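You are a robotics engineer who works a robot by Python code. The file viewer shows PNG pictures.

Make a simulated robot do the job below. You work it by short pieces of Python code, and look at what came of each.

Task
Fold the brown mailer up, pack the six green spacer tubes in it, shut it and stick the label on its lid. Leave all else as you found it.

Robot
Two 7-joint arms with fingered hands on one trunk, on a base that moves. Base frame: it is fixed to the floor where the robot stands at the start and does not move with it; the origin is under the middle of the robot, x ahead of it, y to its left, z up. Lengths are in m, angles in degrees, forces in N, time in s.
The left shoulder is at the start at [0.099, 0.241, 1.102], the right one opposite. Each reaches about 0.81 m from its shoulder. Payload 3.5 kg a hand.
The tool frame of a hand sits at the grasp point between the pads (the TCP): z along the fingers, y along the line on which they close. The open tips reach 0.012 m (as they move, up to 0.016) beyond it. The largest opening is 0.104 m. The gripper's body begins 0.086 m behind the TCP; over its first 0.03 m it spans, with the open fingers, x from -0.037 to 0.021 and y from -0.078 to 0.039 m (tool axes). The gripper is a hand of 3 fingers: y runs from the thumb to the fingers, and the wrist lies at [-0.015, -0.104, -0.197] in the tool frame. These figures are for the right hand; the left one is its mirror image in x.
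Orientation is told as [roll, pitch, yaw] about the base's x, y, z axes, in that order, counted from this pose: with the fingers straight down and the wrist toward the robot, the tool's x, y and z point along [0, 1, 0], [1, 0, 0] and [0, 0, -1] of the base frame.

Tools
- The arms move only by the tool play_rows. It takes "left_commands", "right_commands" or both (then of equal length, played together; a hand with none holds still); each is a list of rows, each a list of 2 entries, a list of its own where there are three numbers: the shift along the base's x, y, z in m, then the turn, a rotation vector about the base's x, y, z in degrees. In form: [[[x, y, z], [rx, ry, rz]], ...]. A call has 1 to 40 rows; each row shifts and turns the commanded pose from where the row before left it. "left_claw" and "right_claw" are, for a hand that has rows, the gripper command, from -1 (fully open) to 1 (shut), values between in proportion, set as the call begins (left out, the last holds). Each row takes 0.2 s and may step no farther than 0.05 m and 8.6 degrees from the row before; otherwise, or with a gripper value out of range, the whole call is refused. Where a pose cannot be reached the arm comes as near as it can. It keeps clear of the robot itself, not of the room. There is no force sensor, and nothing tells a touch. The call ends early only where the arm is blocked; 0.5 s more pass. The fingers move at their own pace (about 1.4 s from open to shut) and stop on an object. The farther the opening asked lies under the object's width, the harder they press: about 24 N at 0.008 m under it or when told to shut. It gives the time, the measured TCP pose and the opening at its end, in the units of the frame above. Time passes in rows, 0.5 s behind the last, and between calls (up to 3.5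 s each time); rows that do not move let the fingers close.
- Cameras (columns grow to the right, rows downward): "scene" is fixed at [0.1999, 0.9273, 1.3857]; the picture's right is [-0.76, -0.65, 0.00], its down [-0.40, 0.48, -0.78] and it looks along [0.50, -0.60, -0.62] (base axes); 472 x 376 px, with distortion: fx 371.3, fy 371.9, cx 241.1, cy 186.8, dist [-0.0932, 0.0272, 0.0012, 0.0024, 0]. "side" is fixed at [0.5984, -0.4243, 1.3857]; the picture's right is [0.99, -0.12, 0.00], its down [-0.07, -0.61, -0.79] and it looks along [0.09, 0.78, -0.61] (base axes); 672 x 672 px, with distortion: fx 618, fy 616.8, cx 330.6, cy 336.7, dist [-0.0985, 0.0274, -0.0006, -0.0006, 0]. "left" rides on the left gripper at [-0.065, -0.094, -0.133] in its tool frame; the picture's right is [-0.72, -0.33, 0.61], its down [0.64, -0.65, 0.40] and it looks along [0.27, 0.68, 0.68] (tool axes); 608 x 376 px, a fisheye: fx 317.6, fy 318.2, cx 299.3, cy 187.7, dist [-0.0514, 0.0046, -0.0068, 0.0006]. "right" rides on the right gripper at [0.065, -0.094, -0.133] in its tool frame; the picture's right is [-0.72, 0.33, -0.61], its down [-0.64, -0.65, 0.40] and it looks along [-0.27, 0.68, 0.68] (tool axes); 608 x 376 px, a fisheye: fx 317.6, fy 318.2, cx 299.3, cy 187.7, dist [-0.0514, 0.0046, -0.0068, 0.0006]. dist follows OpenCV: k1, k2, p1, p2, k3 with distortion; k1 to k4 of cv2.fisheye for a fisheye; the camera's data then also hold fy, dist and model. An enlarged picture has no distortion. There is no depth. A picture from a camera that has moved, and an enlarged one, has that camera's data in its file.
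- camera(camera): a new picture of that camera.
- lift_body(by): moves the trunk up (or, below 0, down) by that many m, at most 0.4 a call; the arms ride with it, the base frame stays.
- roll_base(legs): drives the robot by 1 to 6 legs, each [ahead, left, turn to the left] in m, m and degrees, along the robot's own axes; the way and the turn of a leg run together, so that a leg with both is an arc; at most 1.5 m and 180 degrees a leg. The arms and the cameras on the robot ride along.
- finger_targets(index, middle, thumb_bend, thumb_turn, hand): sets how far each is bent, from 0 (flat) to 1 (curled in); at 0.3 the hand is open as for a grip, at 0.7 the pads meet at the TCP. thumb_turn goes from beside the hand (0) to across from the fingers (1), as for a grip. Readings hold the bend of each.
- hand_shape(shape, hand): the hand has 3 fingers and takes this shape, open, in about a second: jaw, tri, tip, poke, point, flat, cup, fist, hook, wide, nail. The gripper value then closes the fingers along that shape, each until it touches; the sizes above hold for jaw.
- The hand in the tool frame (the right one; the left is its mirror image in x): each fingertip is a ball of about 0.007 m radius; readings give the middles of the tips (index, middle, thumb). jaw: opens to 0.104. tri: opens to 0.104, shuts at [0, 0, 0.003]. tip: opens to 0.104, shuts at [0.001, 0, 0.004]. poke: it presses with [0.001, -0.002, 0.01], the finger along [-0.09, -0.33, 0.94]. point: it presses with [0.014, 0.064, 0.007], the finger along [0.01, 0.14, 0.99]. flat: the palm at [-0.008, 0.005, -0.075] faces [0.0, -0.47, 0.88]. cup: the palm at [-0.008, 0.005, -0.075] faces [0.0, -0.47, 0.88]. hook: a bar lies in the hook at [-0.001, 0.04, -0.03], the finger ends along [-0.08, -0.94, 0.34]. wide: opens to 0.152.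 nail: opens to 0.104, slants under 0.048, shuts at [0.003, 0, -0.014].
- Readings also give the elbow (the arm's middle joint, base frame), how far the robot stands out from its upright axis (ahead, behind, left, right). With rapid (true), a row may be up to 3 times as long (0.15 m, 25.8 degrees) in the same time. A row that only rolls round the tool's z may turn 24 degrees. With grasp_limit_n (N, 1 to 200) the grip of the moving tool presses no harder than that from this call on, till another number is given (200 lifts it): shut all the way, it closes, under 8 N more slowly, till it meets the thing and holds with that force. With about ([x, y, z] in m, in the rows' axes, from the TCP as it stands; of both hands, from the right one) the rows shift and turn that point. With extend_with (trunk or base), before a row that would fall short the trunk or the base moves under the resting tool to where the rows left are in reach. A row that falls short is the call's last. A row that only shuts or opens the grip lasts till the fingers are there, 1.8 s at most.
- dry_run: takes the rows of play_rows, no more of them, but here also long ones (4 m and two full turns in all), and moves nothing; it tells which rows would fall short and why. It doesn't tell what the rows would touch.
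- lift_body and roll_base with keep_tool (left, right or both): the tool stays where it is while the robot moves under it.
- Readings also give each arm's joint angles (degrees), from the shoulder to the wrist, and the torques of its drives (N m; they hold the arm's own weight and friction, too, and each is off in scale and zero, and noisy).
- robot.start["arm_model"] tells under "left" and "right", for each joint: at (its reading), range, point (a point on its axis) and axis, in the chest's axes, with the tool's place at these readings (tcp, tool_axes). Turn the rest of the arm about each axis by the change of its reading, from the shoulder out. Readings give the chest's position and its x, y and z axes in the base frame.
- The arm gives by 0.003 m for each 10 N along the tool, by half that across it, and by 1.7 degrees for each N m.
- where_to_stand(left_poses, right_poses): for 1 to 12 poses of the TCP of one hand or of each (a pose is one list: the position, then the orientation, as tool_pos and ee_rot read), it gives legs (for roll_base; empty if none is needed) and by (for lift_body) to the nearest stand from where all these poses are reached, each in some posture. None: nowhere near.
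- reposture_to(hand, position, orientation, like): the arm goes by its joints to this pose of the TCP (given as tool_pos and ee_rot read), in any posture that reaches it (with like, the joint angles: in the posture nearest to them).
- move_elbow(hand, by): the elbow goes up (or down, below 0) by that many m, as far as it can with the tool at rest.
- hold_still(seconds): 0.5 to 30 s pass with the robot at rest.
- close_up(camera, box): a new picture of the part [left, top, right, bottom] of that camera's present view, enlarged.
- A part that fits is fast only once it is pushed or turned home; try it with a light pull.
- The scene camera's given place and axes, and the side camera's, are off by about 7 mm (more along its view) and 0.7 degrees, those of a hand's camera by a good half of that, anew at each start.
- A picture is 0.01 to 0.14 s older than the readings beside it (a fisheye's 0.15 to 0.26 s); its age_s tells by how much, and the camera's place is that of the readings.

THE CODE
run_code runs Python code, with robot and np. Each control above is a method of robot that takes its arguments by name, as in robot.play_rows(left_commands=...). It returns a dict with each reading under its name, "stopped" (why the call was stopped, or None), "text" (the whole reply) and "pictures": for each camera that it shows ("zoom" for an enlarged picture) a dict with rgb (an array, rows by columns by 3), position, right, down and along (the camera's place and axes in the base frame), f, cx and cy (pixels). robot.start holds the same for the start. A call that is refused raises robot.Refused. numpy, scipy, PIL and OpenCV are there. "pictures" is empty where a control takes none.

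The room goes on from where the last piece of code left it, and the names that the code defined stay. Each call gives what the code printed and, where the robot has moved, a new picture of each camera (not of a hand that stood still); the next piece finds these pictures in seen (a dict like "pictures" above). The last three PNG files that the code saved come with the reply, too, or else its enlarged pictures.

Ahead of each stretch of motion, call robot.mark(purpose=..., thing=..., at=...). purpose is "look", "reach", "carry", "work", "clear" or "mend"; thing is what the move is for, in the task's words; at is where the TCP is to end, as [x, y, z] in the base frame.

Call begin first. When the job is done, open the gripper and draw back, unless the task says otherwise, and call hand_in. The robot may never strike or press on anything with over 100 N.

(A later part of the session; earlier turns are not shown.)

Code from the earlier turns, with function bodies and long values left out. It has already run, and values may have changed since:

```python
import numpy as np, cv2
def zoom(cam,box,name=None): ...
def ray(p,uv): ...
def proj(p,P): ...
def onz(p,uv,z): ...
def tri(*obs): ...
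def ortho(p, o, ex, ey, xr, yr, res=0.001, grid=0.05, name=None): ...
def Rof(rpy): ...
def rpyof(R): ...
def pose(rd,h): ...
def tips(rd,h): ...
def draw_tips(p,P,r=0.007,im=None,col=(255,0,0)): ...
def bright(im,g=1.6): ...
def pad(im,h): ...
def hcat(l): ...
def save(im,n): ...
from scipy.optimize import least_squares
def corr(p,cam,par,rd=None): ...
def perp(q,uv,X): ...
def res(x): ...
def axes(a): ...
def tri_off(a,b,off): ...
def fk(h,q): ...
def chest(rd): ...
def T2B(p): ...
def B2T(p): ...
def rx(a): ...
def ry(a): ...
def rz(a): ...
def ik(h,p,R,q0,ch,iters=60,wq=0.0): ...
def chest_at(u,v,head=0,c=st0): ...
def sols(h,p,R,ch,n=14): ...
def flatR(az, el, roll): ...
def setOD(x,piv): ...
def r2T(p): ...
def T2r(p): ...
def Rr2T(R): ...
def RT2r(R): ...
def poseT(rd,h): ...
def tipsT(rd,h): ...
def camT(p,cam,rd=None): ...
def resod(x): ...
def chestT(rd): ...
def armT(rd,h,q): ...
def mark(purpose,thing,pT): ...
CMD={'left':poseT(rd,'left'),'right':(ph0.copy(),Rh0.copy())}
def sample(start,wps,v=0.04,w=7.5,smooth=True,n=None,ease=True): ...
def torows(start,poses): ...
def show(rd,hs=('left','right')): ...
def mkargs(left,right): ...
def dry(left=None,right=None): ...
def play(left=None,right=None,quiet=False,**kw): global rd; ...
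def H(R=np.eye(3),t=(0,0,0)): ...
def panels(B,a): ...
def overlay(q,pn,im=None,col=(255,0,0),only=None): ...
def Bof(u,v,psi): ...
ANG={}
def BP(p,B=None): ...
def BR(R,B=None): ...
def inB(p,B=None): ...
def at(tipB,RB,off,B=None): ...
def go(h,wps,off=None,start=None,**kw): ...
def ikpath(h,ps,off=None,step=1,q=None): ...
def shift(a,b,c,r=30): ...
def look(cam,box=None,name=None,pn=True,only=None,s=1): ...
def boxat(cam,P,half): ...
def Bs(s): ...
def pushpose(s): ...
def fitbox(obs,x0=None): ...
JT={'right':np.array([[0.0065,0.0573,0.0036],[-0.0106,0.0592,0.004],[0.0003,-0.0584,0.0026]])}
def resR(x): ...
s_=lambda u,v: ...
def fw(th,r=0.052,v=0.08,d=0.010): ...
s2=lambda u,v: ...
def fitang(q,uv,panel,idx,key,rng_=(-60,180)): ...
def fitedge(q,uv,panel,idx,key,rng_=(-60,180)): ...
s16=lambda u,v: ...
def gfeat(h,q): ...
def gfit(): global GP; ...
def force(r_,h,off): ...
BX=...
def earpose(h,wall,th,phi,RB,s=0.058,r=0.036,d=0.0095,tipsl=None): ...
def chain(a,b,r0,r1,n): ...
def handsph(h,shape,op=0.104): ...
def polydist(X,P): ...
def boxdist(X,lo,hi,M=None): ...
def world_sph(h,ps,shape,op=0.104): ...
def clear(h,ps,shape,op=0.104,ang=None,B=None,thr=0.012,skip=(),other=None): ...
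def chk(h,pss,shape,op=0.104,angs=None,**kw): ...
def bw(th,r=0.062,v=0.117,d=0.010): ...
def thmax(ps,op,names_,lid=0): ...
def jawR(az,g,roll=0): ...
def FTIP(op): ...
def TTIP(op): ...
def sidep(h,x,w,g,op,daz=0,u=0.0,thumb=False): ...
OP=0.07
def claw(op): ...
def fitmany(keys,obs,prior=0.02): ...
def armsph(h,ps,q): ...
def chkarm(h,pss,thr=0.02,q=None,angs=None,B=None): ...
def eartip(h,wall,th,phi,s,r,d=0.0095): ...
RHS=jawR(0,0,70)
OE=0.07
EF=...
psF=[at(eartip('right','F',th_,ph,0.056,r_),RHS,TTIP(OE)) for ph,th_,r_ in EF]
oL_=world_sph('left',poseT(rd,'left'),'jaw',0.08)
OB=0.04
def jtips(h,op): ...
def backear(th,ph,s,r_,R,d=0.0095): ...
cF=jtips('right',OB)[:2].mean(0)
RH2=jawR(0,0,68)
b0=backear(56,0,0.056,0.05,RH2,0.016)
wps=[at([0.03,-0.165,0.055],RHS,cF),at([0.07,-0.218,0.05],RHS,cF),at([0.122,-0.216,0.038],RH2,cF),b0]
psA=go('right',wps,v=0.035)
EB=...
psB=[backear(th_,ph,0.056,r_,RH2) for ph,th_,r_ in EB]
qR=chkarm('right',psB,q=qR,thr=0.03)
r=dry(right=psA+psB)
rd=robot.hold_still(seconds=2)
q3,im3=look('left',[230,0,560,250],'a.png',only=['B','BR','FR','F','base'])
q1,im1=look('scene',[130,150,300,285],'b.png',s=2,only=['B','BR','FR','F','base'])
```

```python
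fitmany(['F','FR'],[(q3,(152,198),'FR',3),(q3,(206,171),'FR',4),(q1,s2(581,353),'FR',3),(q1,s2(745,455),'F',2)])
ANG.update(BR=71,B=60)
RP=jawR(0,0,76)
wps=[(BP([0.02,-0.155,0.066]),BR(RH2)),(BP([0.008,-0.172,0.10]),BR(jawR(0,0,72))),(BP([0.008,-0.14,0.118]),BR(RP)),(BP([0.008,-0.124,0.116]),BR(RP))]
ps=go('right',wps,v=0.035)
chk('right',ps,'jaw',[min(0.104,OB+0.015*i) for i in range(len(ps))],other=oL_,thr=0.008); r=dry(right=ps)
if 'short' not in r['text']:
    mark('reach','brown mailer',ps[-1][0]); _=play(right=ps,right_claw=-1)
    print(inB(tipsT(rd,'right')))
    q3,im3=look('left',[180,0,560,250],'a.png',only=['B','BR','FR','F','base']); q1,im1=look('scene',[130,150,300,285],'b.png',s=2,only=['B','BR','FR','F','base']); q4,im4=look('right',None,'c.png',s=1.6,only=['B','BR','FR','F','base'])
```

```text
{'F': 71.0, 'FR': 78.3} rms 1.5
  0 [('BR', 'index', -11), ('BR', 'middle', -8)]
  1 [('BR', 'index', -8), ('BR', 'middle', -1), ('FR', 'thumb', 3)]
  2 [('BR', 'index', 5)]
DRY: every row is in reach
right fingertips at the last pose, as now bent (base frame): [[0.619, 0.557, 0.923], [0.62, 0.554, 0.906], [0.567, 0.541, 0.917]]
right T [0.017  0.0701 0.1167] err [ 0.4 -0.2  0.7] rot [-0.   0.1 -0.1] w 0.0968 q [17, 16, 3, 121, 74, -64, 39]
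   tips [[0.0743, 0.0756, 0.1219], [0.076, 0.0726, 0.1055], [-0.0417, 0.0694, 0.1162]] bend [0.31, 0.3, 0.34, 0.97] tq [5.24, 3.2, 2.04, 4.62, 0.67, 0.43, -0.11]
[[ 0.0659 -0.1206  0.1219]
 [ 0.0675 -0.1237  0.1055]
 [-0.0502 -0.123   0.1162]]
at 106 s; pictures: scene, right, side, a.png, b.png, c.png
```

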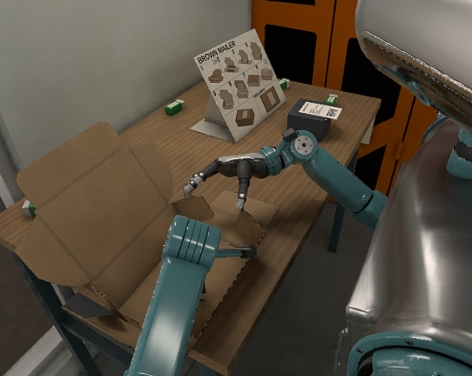

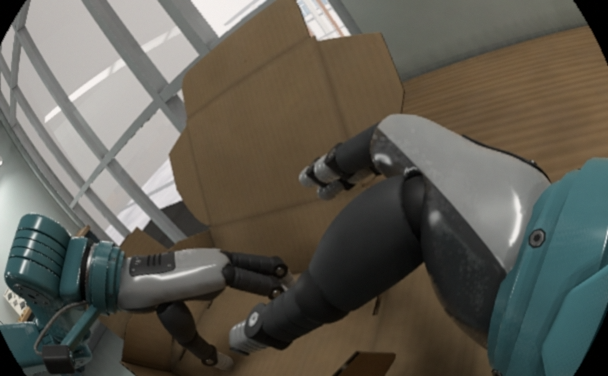

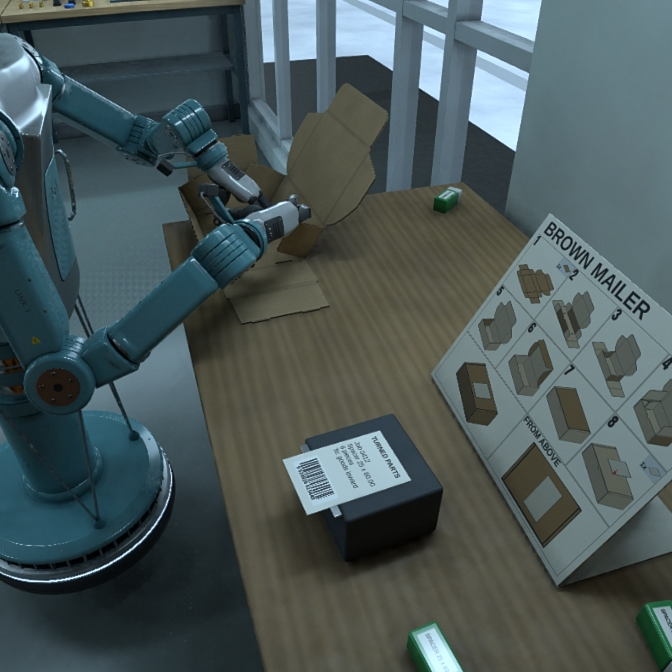

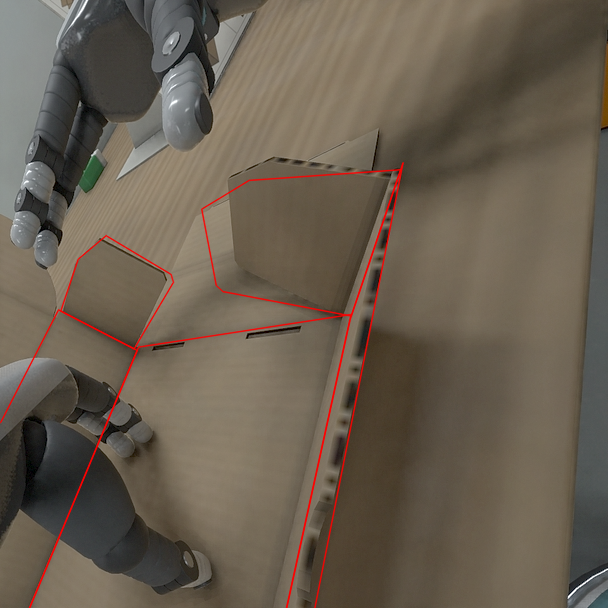

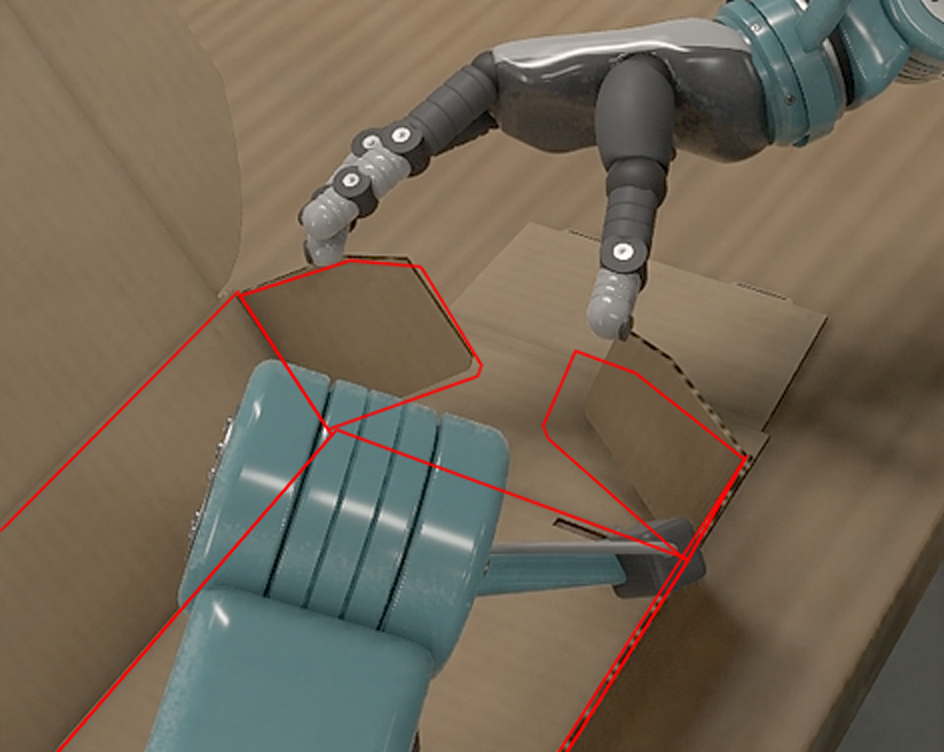

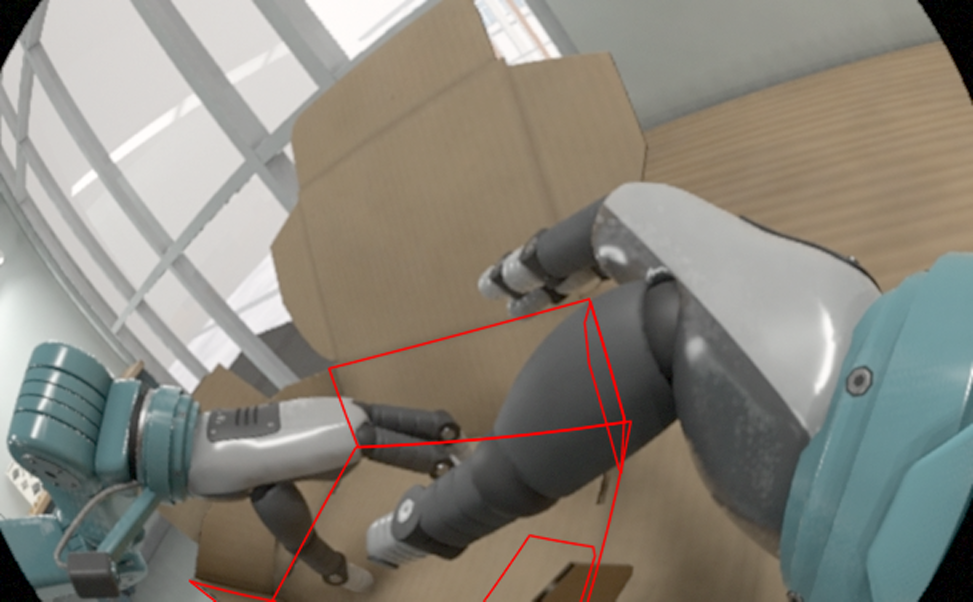

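```python
fitmany(['F','FR'],[(q3,(229,176),'FR',3),(q3,(277,157),'FR',4),(q1,s2(672,358),'FR',4),(q1,s2(750,459),'F',2)])
fitmany(['B','BR'],[(q3,(101,240),'BR',3),(q1,s2(409,259),'BR',3),(q1,s2(474,358),'BR',2),(q1,s2(232,293),'B',1)])
def edgept(wall,th,ph,s,rad):
    r_=0.071-0.003*s/0.051
    return eartip('right',wall,th,ph,s,r_+rad,0.0012)
def presspose(pb,pf,slope=12,vz=0.004):
    """middle finger's axis through pb, thumb's through pf; returns pose (box frame) and opening"""
    def pts(op):
        k=0.059-(op/2+0.007); return np.array([-0.011,0.066-0.85*k,-0.013]),np.array([0.002,-0.051+0.8*k,-0.019])
    def f(x):
        R=ry(x[3])@jawR(0,0,90-slope); m,t=pts(x[4]); a=x[:3]+R@m-pb; b=x[:3]+R@t-pf
        return np.r_[a[0],a[2],b[0],b[2],a[1]-vz]
    x=least_squares(f,[0,-0.125,0.09,0,0.09]).x; return x[:3],ry(x[3])@jawR(0,0,90-slope),x[4]
for tb,tf in[(ANG['B'],ANG['F']),(66,ANG['F']),(74,ANG['F']),(78,74),(82,80),(86,85),(91,91)]:
    pb=edgept('B',tb,ANG['BR'],0.044,0.009); pf=edgept('F',tf,ANG['FR'],0.049,0.010); p_,R_,op=presspose(pb,pf); print(tb,tf,pb,pf,p_,rpyof(R_).round(1),round(op,3))
```

```text
{'F': 69.2, 'FR': 62.7} rms 1.6
{'B': 57.0, 'BR': 71.9} rms 1.2
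57.0 69.2 [ 0.0869 -0.1373  0.0875] [-0.0671 -0.146   0.0883] [ 0.0018 -0.1183  0.0883] [78.  -4.9  0. ] 0.148
66 69.2 [ 0.0731 -0.1373  0.0876] [-0.0671 -0.146   0.0883] [-0.0049 -0.1183  0.0883] [78.  -5.4  0. ] 0.131
74 69.2 [ 0.061  -0.1373  0.0858] [-0.0671 -0.146   0.0883] [-0.0108 -0.1183  0.0874] [78.  -5.2  0. ] 0.116
78 74 [ 0.0551 -0.1373  0.0843] [-0.0597 -0.146   0.0869] [-0.0099 -0.1183  0.086 ] [78.  -5.7  0. ] 0.1
82 80 [ 0.0492 -0.1373  0.0824] [-0.0507 -0.146   0.0844] [-0.0081 -0.1183  0.0836] [78.  -6.9 -0. ] 0.082
86 85 [ 0.0436 -0.1373  0.0801] [-0.0435 -0.146   0.0816] [-0.0071 -0.1183  0.0809] [78.  -8.3 -0. ] 0.066
91 91 [ 0.0367 -0.1373  0.0767] [-0.0352 -0.146   0.0774] [-0.0061 -0.1183  0.0768] [ 78.  -10.7   0. ] 0.048
at 106 s; pictures: none, as the robot has not moved
```

```python
def pp(u,w,roll,v=-0.1183,slope=12): return BP([u,v,w]),BR(ry(roll)@jawR(0,0,90-slope))
ps=[pp(0.018,0.106,-2,-0.121,13),pp(0.022,0.094,-4),pp(0.020,0.086,-4),pp(0.008,0.085,-4.5),pp(-0.004,0.084,-5),pp(-0.010,0.083,-5.5)]
mark('work','brown mailer',ps[-1][0]); _=play(right=ps); ANG.update(B=78,F=75)
print(inB(tipsT(rd,'right')),force(rd,'right',np.zeros(3)))
q3,im3=look('left',[180,0,560,250],'a.png',only=['B','BR','FR','F','base']); q1,im1=look('scene',[130,150,300,285],'b.png',s=2,only=['B','BR','FR','F','base'])
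```

```text
right T [-0.0023  0.0765  0.0815] err [-0.6  1.1 -1.5] rot [-0.2 -0.  -0.3] w 0.0968 q [9, 12, 4, 118, 79, -60, 23]
   tips [[0.0543, 0.0816, 0.0924], [0.0588, 0.0795, 0.0757], [-0.0605, 0.0759, 0.0753]] bend [0.31, 0.3, 0.34, 0.97] tq [4.18, 2.45, 1.51, 4.77, 0.47, 0.17, -0.09]
[[ 0.0461 -0.1139  0.0924]
 [ 0.0505 -0.1162  0.0757]
 [-0.0689 -0.1159  0.0753]] (array([-2.3, -2.2, -1.5]), array([-0.84,  0.78,  0.34,  0.36, -0.27, -0.38, -0.18]))
at 108 s; pictures: scene, right, side, a.png, b.png
```

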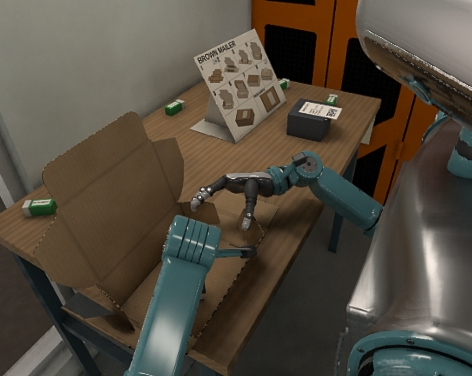

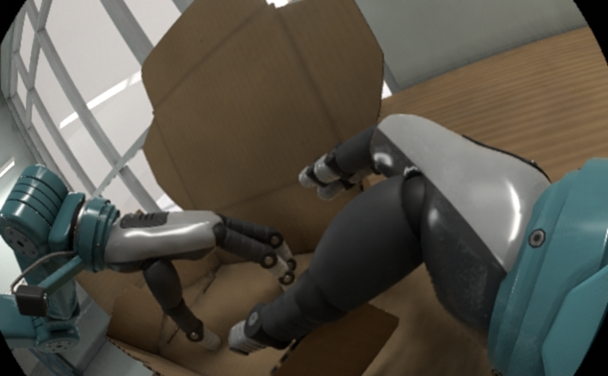

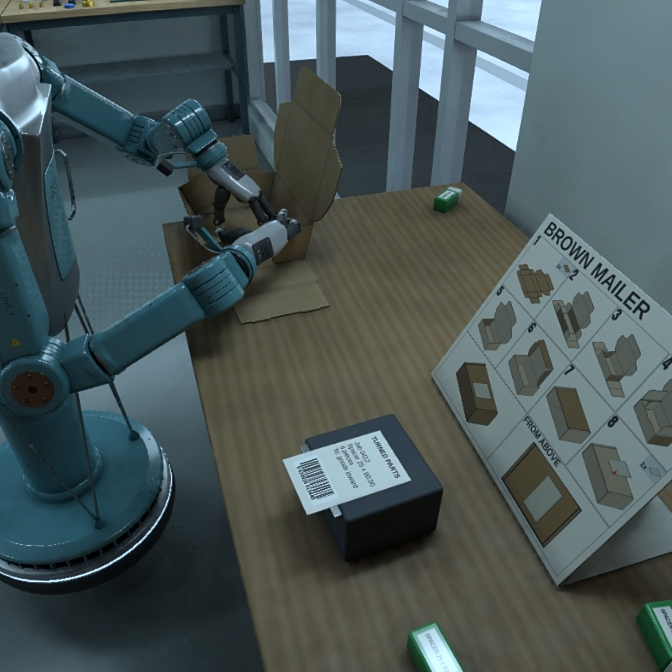

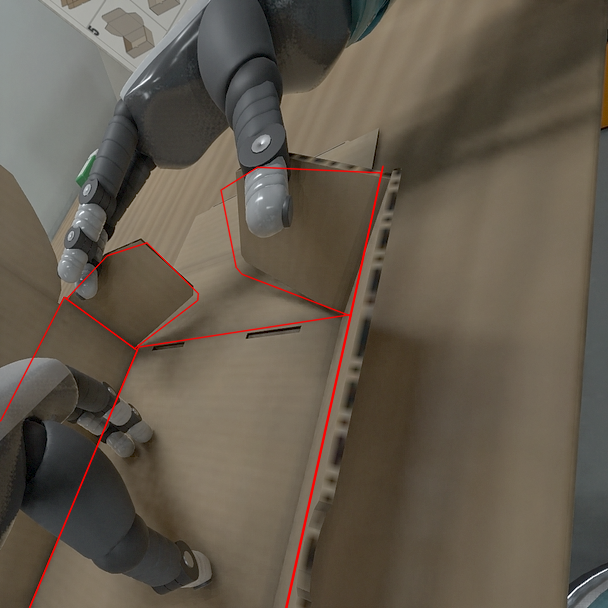

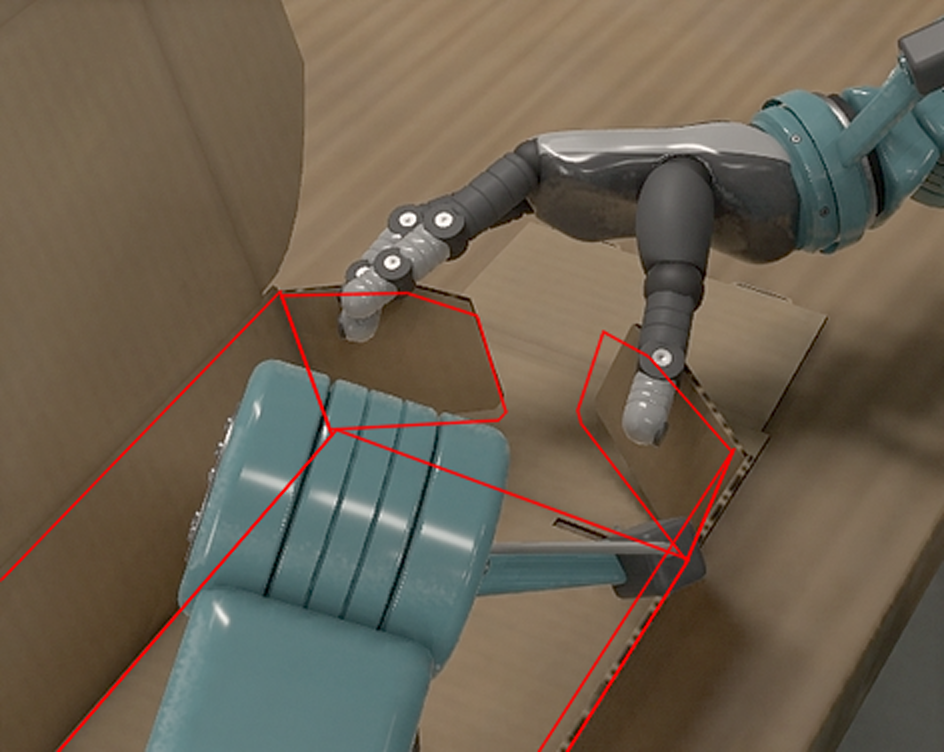

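```python
import inspect
from PIL import Image
for c in ['scene','side','right']:
    r=robot.camera(camera=c)
    Image.fromarray(r['pictures'][c]['rgb']).save(f'/tmp/v_{c}.png')
```

```text
at 111 s; pictures: v_scene.png, v_side.png, v_right.png
```

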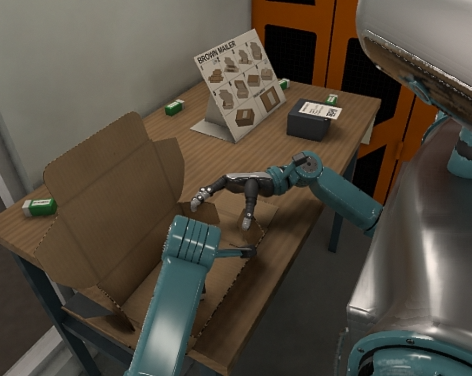

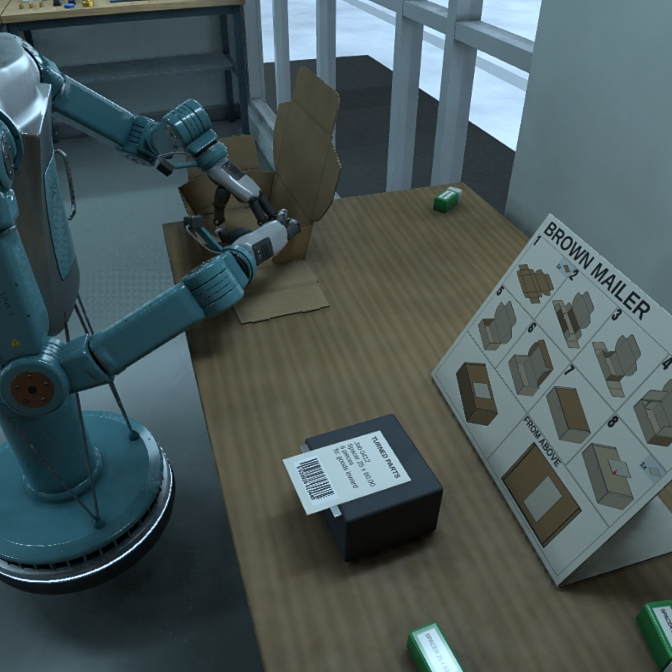

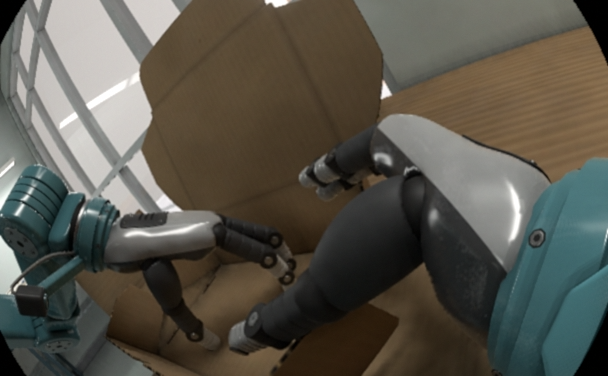

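```python
ANG.update(F=69,FR=60,B=77)
q1,i1=look('side',[150,60,370,330],pn=False)
q2,i2=look('scene',[20,100,300,376],pn=False)
q3,i3=look('left',pn=False,s=1.6)
save(i1,'/tmp/a.png'); save(i2,'/tmp/b.png'); save(i3,'/tmp/c.png')
```

```text
at 113 s; pictures: a.png, b.png, c.png
```

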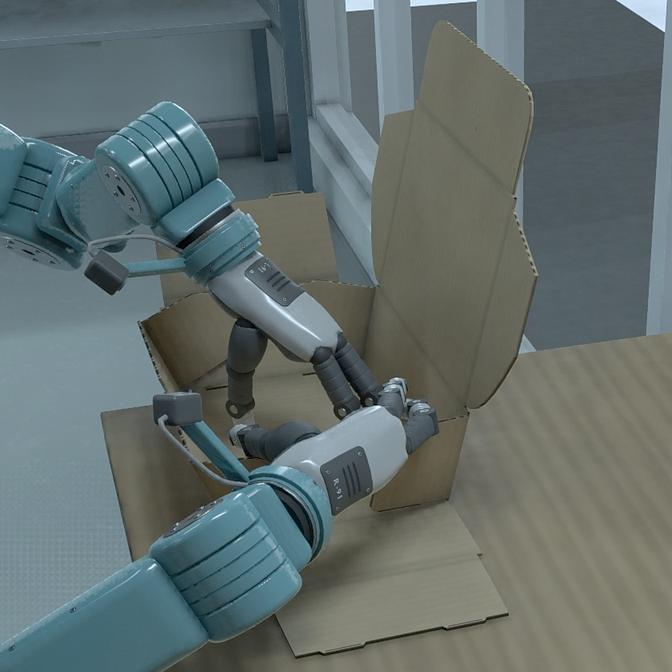

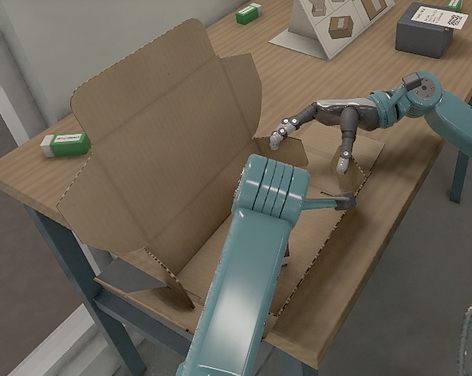

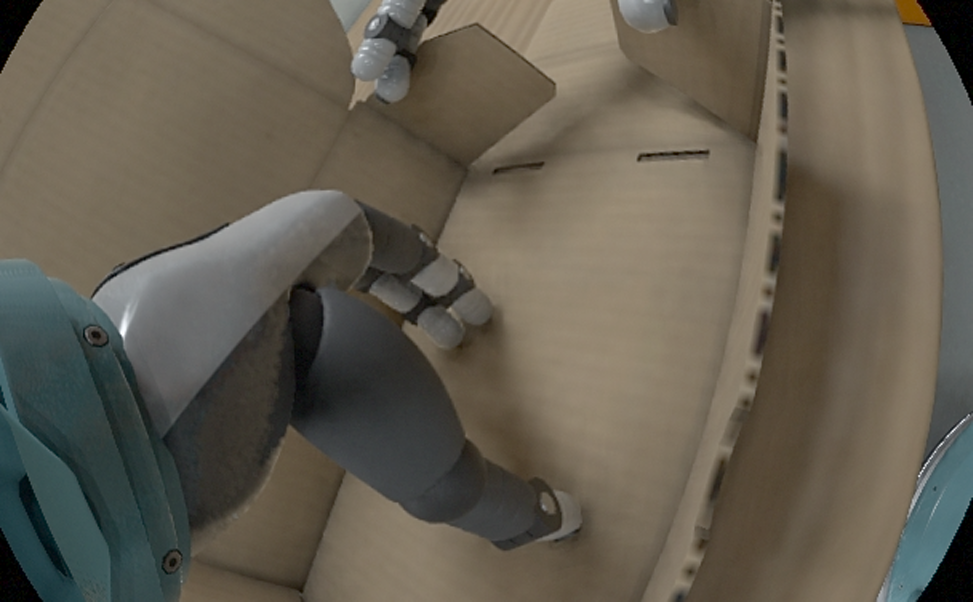

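```python
ps=[pp(-0.009,0.0822,-6.2),pp(-0.008,0.080,-7.3),pp(-0.007,0.0775,-8.7),pp(-0.006,0.075,-10)]
mark('work','front and back walls of the mailer (held upright by their ears)',ps[-1][0])
play(right=ps,right_claw=claw(0.052))
print(force(rd,'right',np.zeros(3)),force(rd,'left',np.zeros(3)))
print([inB(t).round(4) for t in tipsT(rd,'right')])
q1,i1=look('side',[150,60,370,330],pn=False)
q3,i3=look('left',pn=False,s=1.6)
q2,i2=look('right',pn=False,s=1.6)
save(i1,'/tmp/a.png'); save(i2,'/tmp/b.png'); save(i3,'/tmp/c.png')
```

```text
right T [0.003  0.0763 0.0755] err [0.6 0.7 0.5] rot [-0.3 -0.3 -0.2] w 0.0402 q [9, 14, 2, 116, 84, -54, 14]
   tips [[0.0246, 0.0804, 0.0839], [0.0374, 0.0787, 0.0708], [-0.0091, 0.0757, 0.0756]] bend [0.58, 0.51, 0.61, 1.0] tq [3.0, 2.91, 1.23, 3.59, 0.26, 0.0, -0.11]
(array([-1.9, -1.5, -3.2]), array([-2.01,  1.02, -0.14, -0.9 , -0.49, -0.48, -0.2 ])) (array([  2.3,  -2.6, -23.2]), array([-8.03,  3.9 , -6.61, -4.77,  0.77, -1.5 , -0.26]))
[array([ 0.0164, -0.1142,  0.0839]), array([ 0.0291, -0.1163,  0.0708]), array([-0.0175, -0.1178,  0.0756])]
at 115 s; pictures: scene, right, side, a.png, b.png, c.png
```

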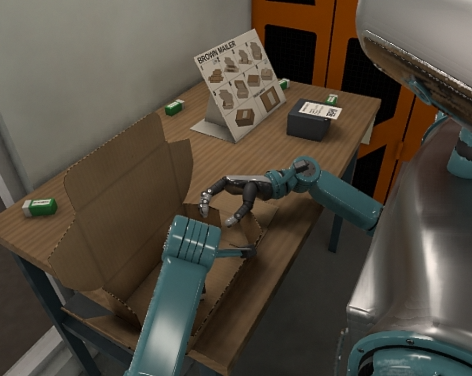

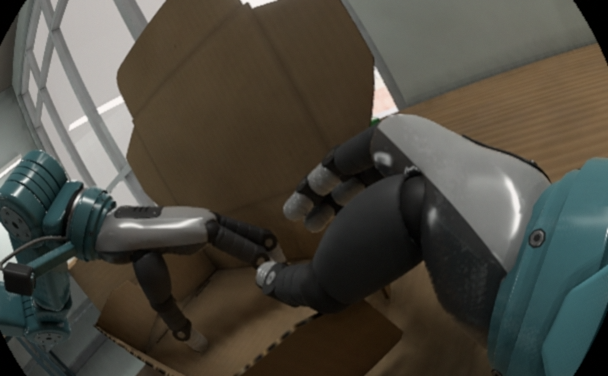

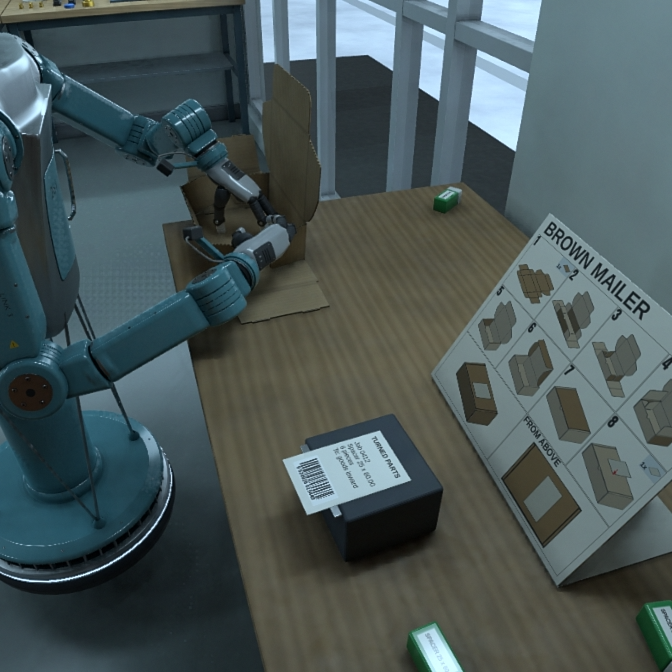

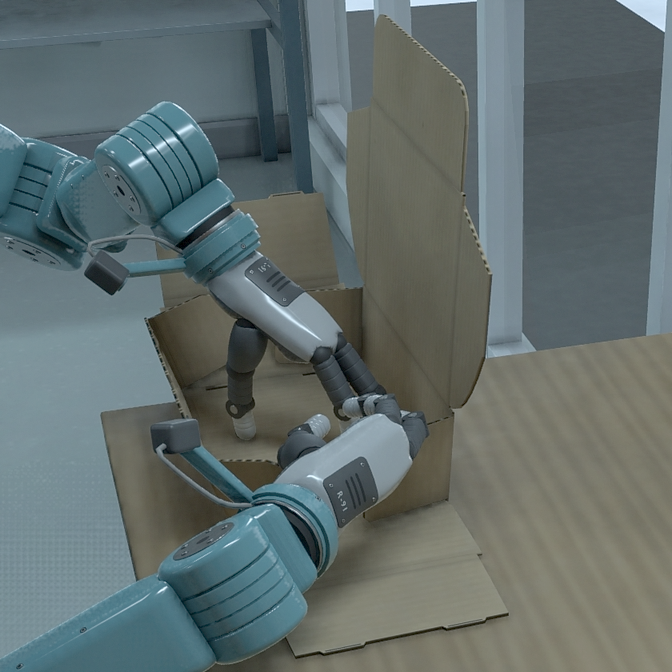

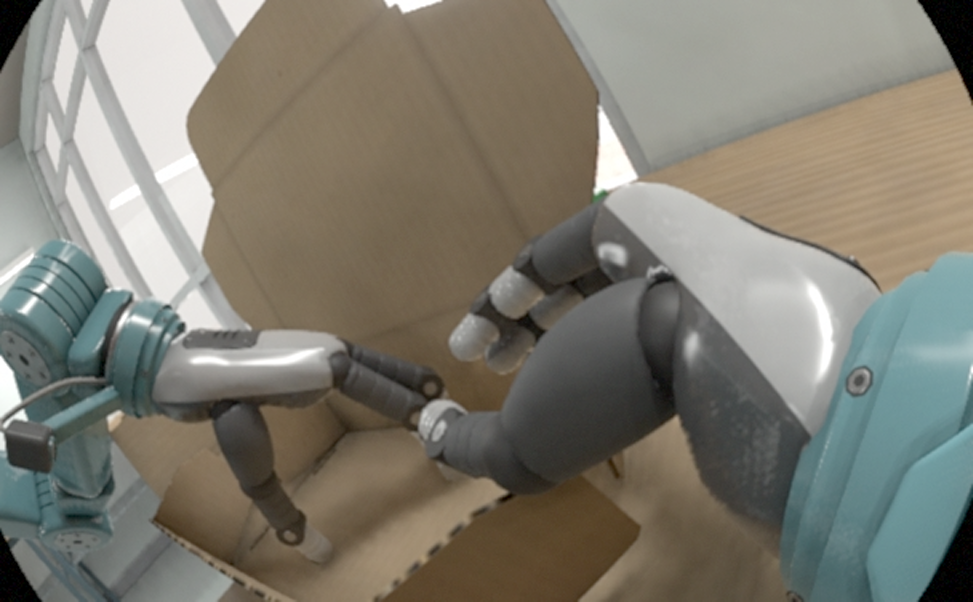

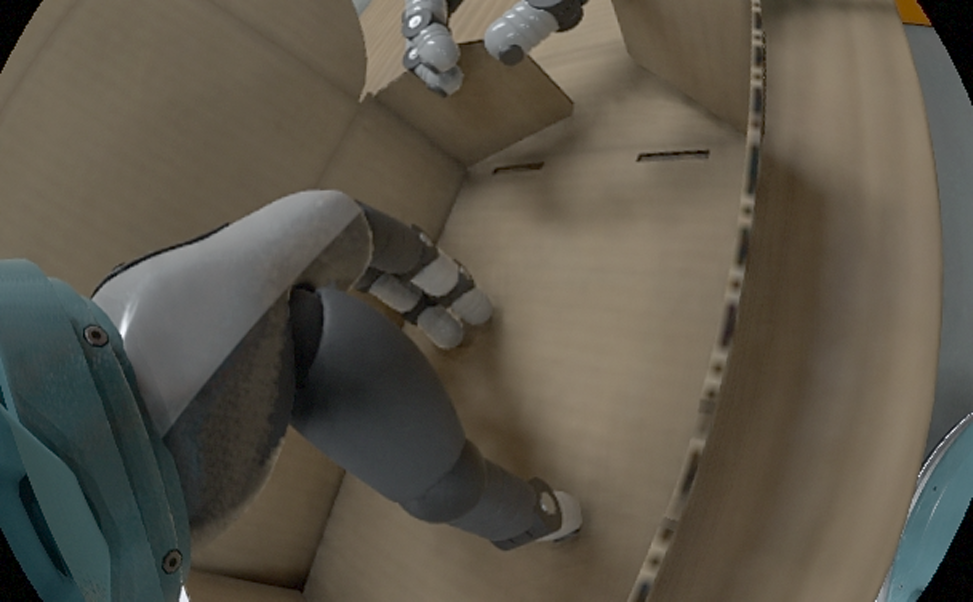

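```python
print('F',fitang(q1,[147,318],'F',2,'F'),fitang(q1,[147,318],'F',1,'F'))
print('B',fitang(q1,[452,413],'B',1,'B'),fitang(q1,[452,413],'B',2,'B'))
print('B via tuck',fitang(q1,[383,15],'tuck',4,'B'),fitang(q1,[383,15],'tuck',3,'B'))
ANG.update(F=76,B=89)
q1,i1=look('side',[150,160,330,340],pn=True,only=['F','B','FR','BR','FL','BL','base','oL'])
q2,i2=look('right',[150,180,450,376],pn=True,only=['F','B','FR','BR','FL','BL','base','oL'])
q3,i3=look('scene',[170,160,290,280],pn=False)
save(i1,'/tmp/a.png'); save(i2,'/tmp/b.png'); save(i3,'/tmp/c.png')
```

```text
F (np.float64(77.0), np.float64(97.4)) (np.float64(76.5), np.float64(2.1))
B (np.float64(85.5), np.float64(1.2)) (np.float64(-35.0), np.float64(26.7))
B via tuck (np.float64(83.5), np.float64(7.5)) (np.float64(84.5), np.float64(3.9))
at 116 s; pictures: a.png, b.png, c.png
```

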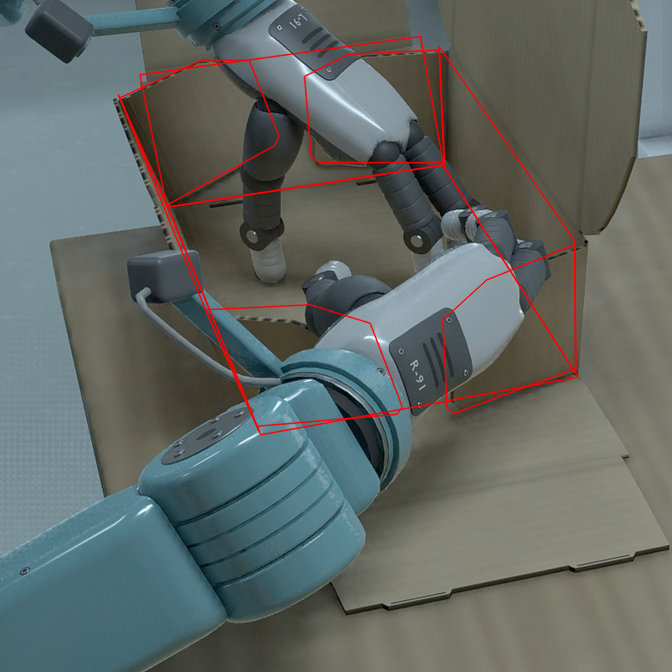

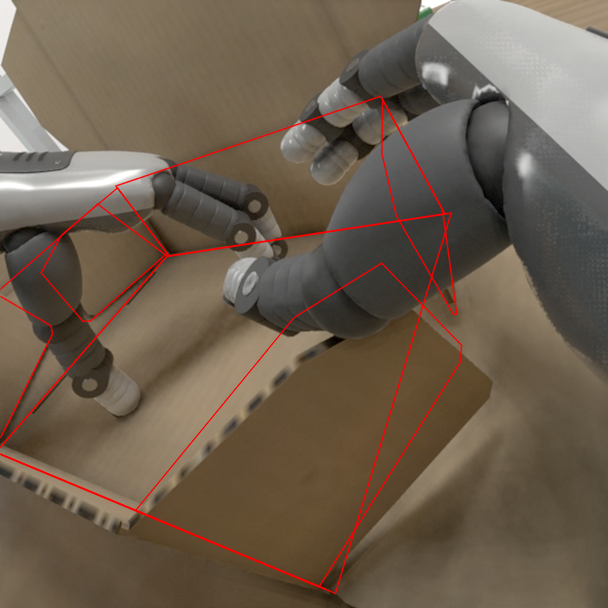

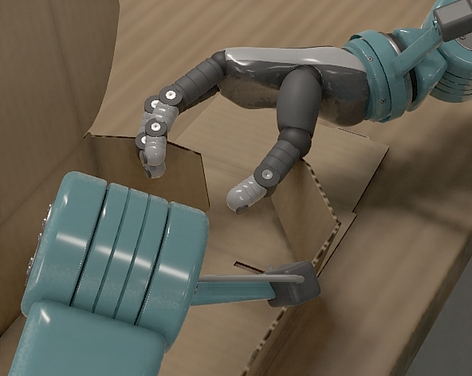

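```python
pn=panels(BX,ANG); 
for k in ['F','FR','B','BR']: print(k,inB(pn[k]).round(3).tolist())
fitmany(['F','FR'],[(q2,[125,528],'F',2),(q2,[410,310],'FR',3),(q2,[492,381],'FR',2),(q3,[335,222],'F',2),(q1,[117,96],'F',1)])
fitmany(['B','BR'],[(q1,[584,245],'B',1),(q3,[203,155],'BR',4),(q1,[456,412],'BR',1)])
pn=panels(BX,ANG); 
for k in ['F','FR','B','BR']: print(k,inB(pn[k]).round(3).tolist())
```

```text
F [[-0.079, 0.122, 0.0], [-0.097, 0.122, 0.071], [-0.097, -0.123, 0.071], [-0.08, -0.123, 0.0]]
FR [[-0.08, -0.123, 0.003], [-0.02, -0.159, 0.018], [-0.017, -0.161, 0.023], [-0.029, -0.161, 0.069], [-0.053, -0.148, 0.077], [-0.097, -0.122, 0.069]]
B [[0.08, -0.122, 0.0], [0.081, -0.122, 0.073], [0.081, 0.123, 0.073], [0.08, 0.123, 0.0]]
BR [[0.08, -0.122, 0.003], [0.011, -0.145, 0.004], [0.007, -0.146, 0.008], [0.008, -0.146, 0.056], [0.032, -0.138, 0.069], [0.081, -0.122, 0.071]]
{'F': 74.1, 'FR': 47.6} rms 2.1
{'B': 94.0, 'BR': 71.4} rms 12.3
F [[-0.079, 0.122, 0.0], [-0.099, 0.122, 0.07], [-0.099, -0.123, 0.07], [-0.08, -0.123, 0.0]]
FR [[-0.08, -0.122, 0.003], [-0.029, -0.171, 0.017], [-0.027, -0.174, 0.022], [-0.041, -0.174, 0.068], [-0.062, -0.157, 0.076], [-0.099, -0.122, 0.068]]
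B [[0.08, -0.122, 0.0], [0.074, -0.122, 0.073], [0.074, 0.122, 0.073], [0.08, 0.123, 0.0]]
BR [[0.079, -0.122, 0.003], [0.011, -0.145, -0.002], [0.007, -0.147, 0.002], [0.004, -0.147, 0.05], [0.027, -0.139, 0.064], [0.075, -0.122, 0.071]]
at 116 s; pictures: none, as the robot has not moved
```

```python
ANG.update(B=86,BR=71)
q3,i3=look('scene',[205,175,275,245],pn=True,only=['FR','BR'],s=1.6)
q1,i1=look('side',[205,190,295,280],pn=False)
q2,i2=look('left',[250,0,450,124],pn=False,s=1.5)
save(i1,'/tmp/a.png'); save(i2,'/tmp/b.png'); save(i3,'/tmp/c.png')
```

```text
at 116 s; pictures: a.png, b.png, c.png
```

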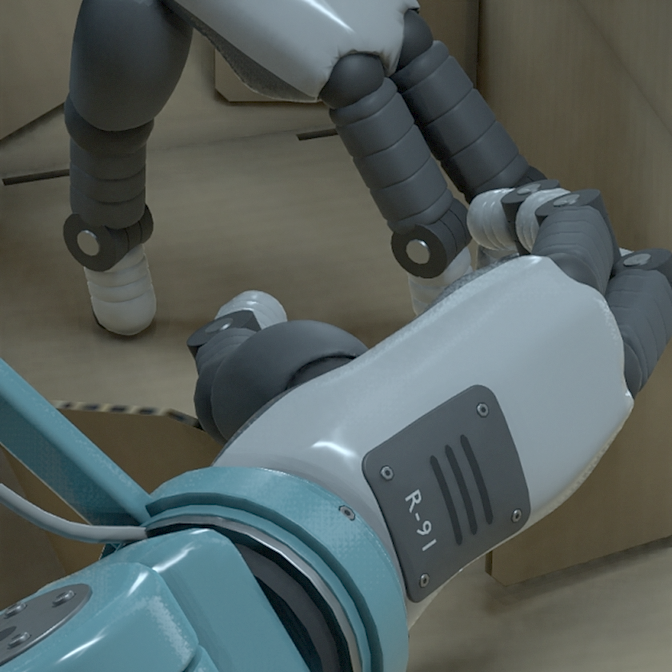

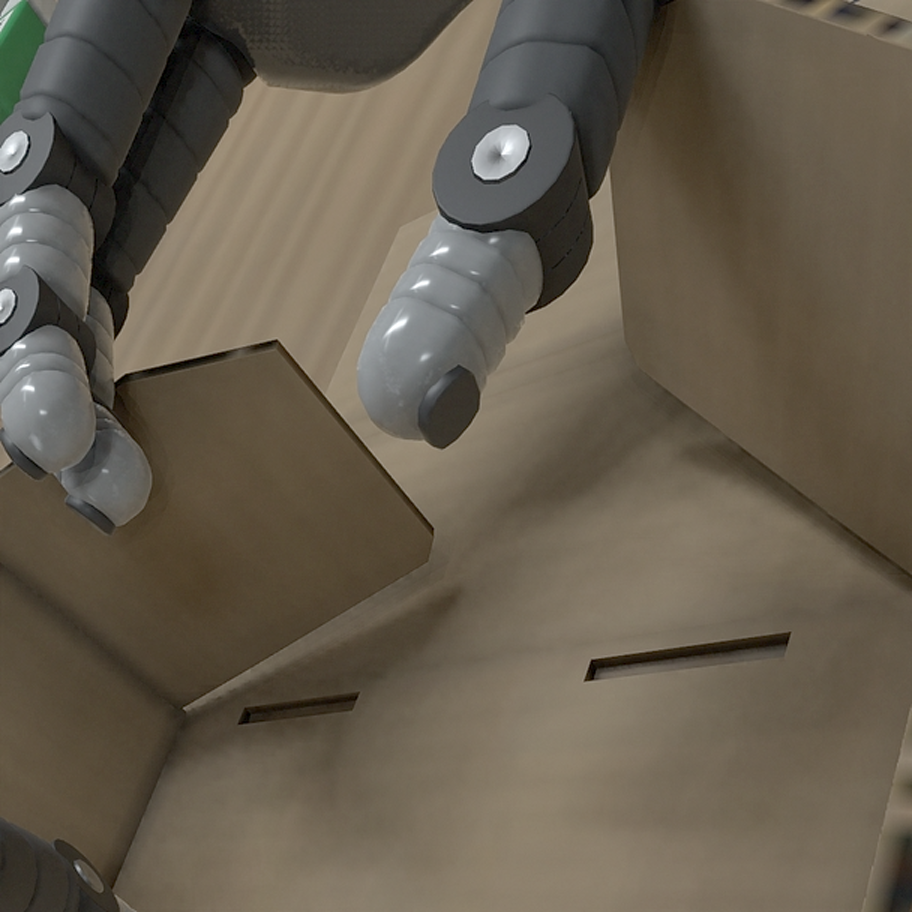

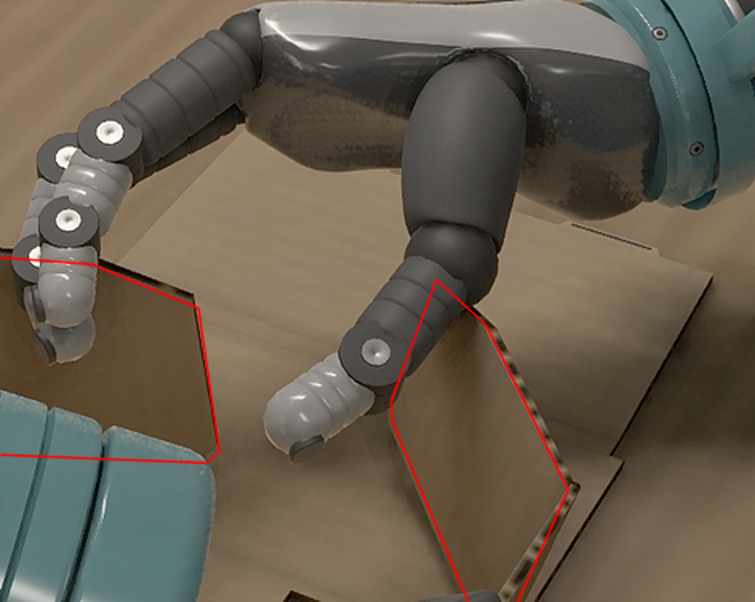

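```python
ps=[pp(-0.0065,0.0722,-7.7,v=-0.117),pp(-0.007,0.0690,-5.5,v=-0.1155)]
mark('work','front and back walls of the mailer (held upright by their ears)',ps[-1][0])
play(right=ps)
print(force(rd,'right',np.zeros(3)),force(rd,'left',np.zeros(3)))
print([inB(t).round(4) for t in tipsT(rd,'right')])
q1,i1=look('side',[150,60,370,330],pn=False)
q3,i3=look('scene',[205,175,275,245],pn=True,only=['FR','BR'],s=1.6)
q2,i2=look('left',pn=True,only=['F','B','FR','BR','base'],s=1.6)
save(i1,'/tmp/a.png'); save(i2,'/tmp/b.png'); save(i3,'/tmp/c.png')
```

```text
right T [0.0016 0.0766 0.074 ] err [ 0.4 -1.7  5. ] rot [-0.2 -0.7 -0.3] w 0.05 q [9, 15, 1, 116, 82, -55, 20]
   tips [[0.0326, 0.0821, 0.0824], [0.0357, 0.0789, 0.0669], [-0.0313, 0.0788, 0.0708]] bend [0.51, 0.51, 0.51, 1.0] tq [1.4, 4.18, 0.28, 0.99, -1.07, -0.65, -0.05]
(array([ 0.1,  0.2, -9.9]), array([-3.65,  2.2 , -1.18, -3.47, -1.8 , -1.17, -0.14])) (array([ -0.2,  -0.9, -21.1]), array([-7.52,  3.08, -6.61, -4.43,  1.08, -1.82, -0.24]))
[array([ 0.0244, -0.1127,  0.0824]), array([ 0.0274, -0.116 ,  0.0669]), array([-0.0395, -0.114 ,  0.0708])]
at 116 s; pictures: scene, right, side, a.png, b.png, c.png
```

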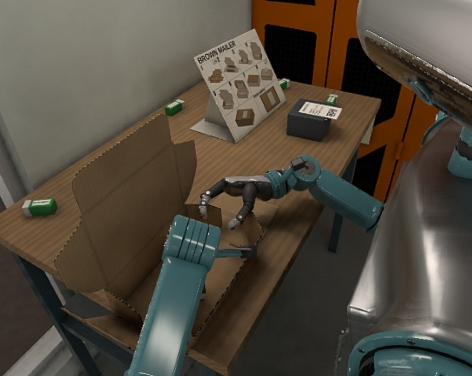

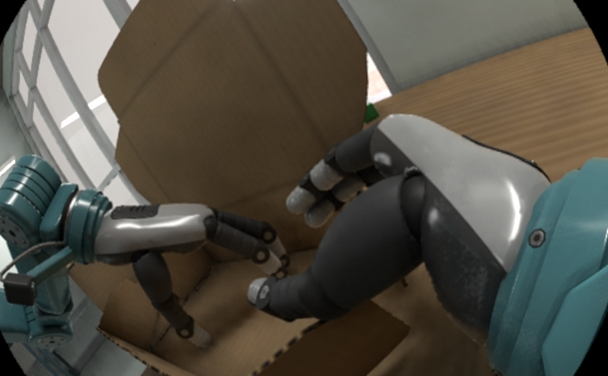

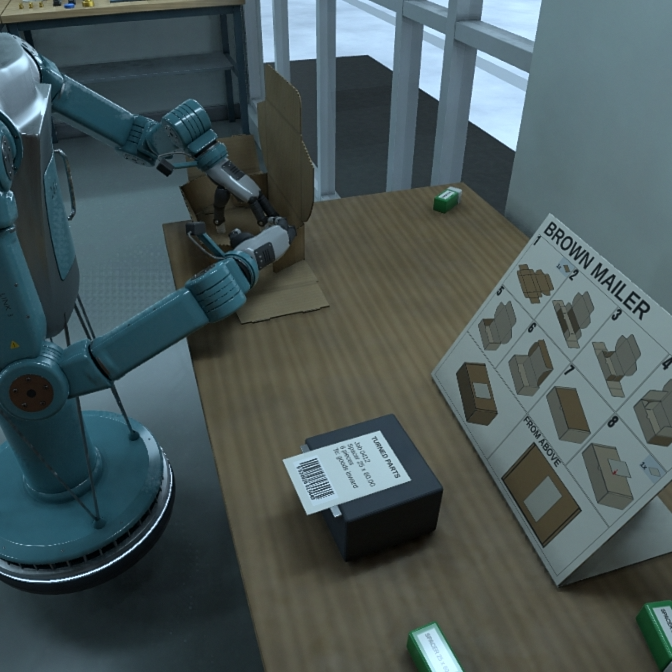

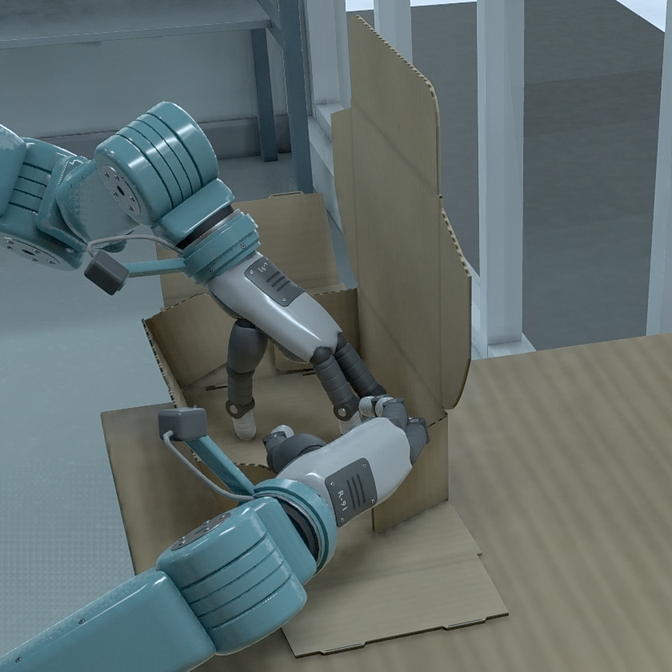

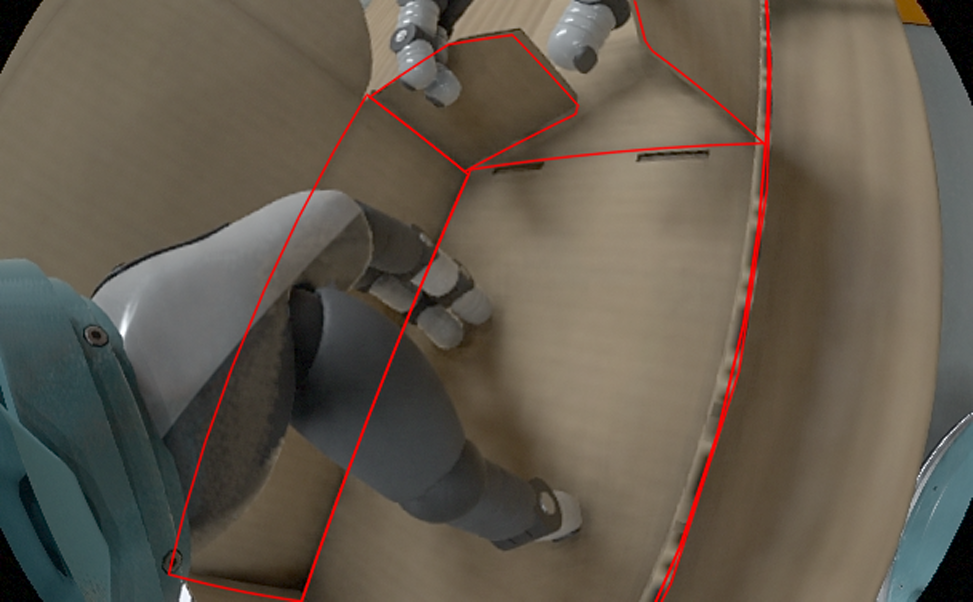

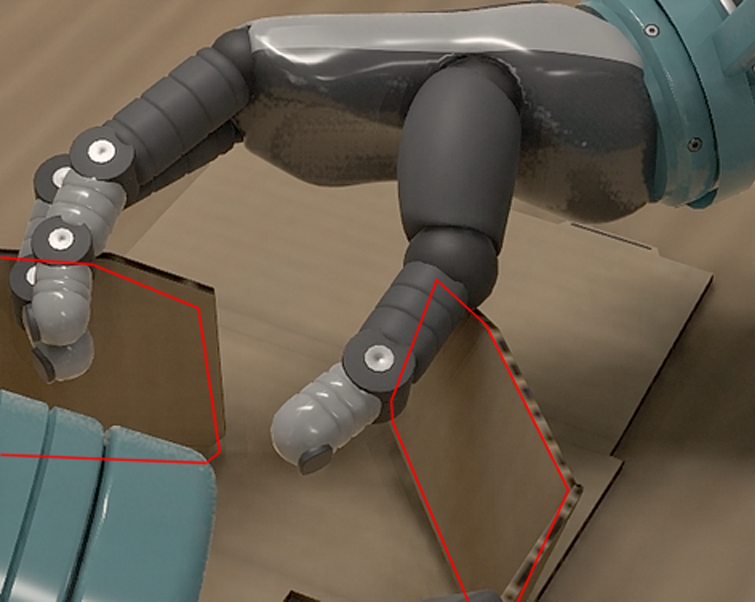

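```python
ANG.update(B=90.5,BR=63,FR=47,F=74)
q1,i1=look('side',[150,100,310,260],pn=True,only=['oL','sL','iL','FL','BL','F','B','lid','dL'])
q3,i3=look('scene',[20,200,240,376],pn=True,only=['oL','sL','iL','FL','BL','F','B','lid','dL'],s=1.8)
save(i1,'/tmp/a.png'); save(i3,'/tmp/c.png')
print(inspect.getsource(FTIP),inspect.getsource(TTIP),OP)
OP=0.07
p0,R0_=CMD['left']
wps=[(BP([-0.010,0.0,0.06]),BR(jawR(-50,3))),(BP([-0.012,0.05,0.155]),BR(jawR(-68,14))),(BP([-0.010,0.15,0.185]),BR(jawR(-85,32))),sidep('left',0.070,0.150,52,OP),sidep('left',0.058,0.122,62,OP)]
psA=go('left',wps,v=0.045,w=8)
print(len(psA)); chk('left',psA,'jaw',OP,other=world_sph('right',CMD['right'],'jaw',0.052)); qA=chkarm('left',psA); dry(left=psA)
```

```text
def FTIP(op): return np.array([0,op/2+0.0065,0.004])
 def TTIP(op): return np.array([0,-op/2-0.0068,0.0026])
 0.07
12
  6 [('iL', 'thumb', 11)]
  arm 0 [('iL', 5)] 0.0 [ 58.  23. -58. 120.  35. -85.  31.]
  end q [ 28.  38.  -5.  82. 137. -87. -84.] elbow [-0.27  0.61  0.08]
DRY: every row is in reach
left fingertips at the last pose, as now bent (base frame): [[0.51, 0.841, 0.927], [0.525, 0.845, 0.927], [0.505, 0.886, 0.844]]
at 116 s; pictures: scene, side, a.png, c.png
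```

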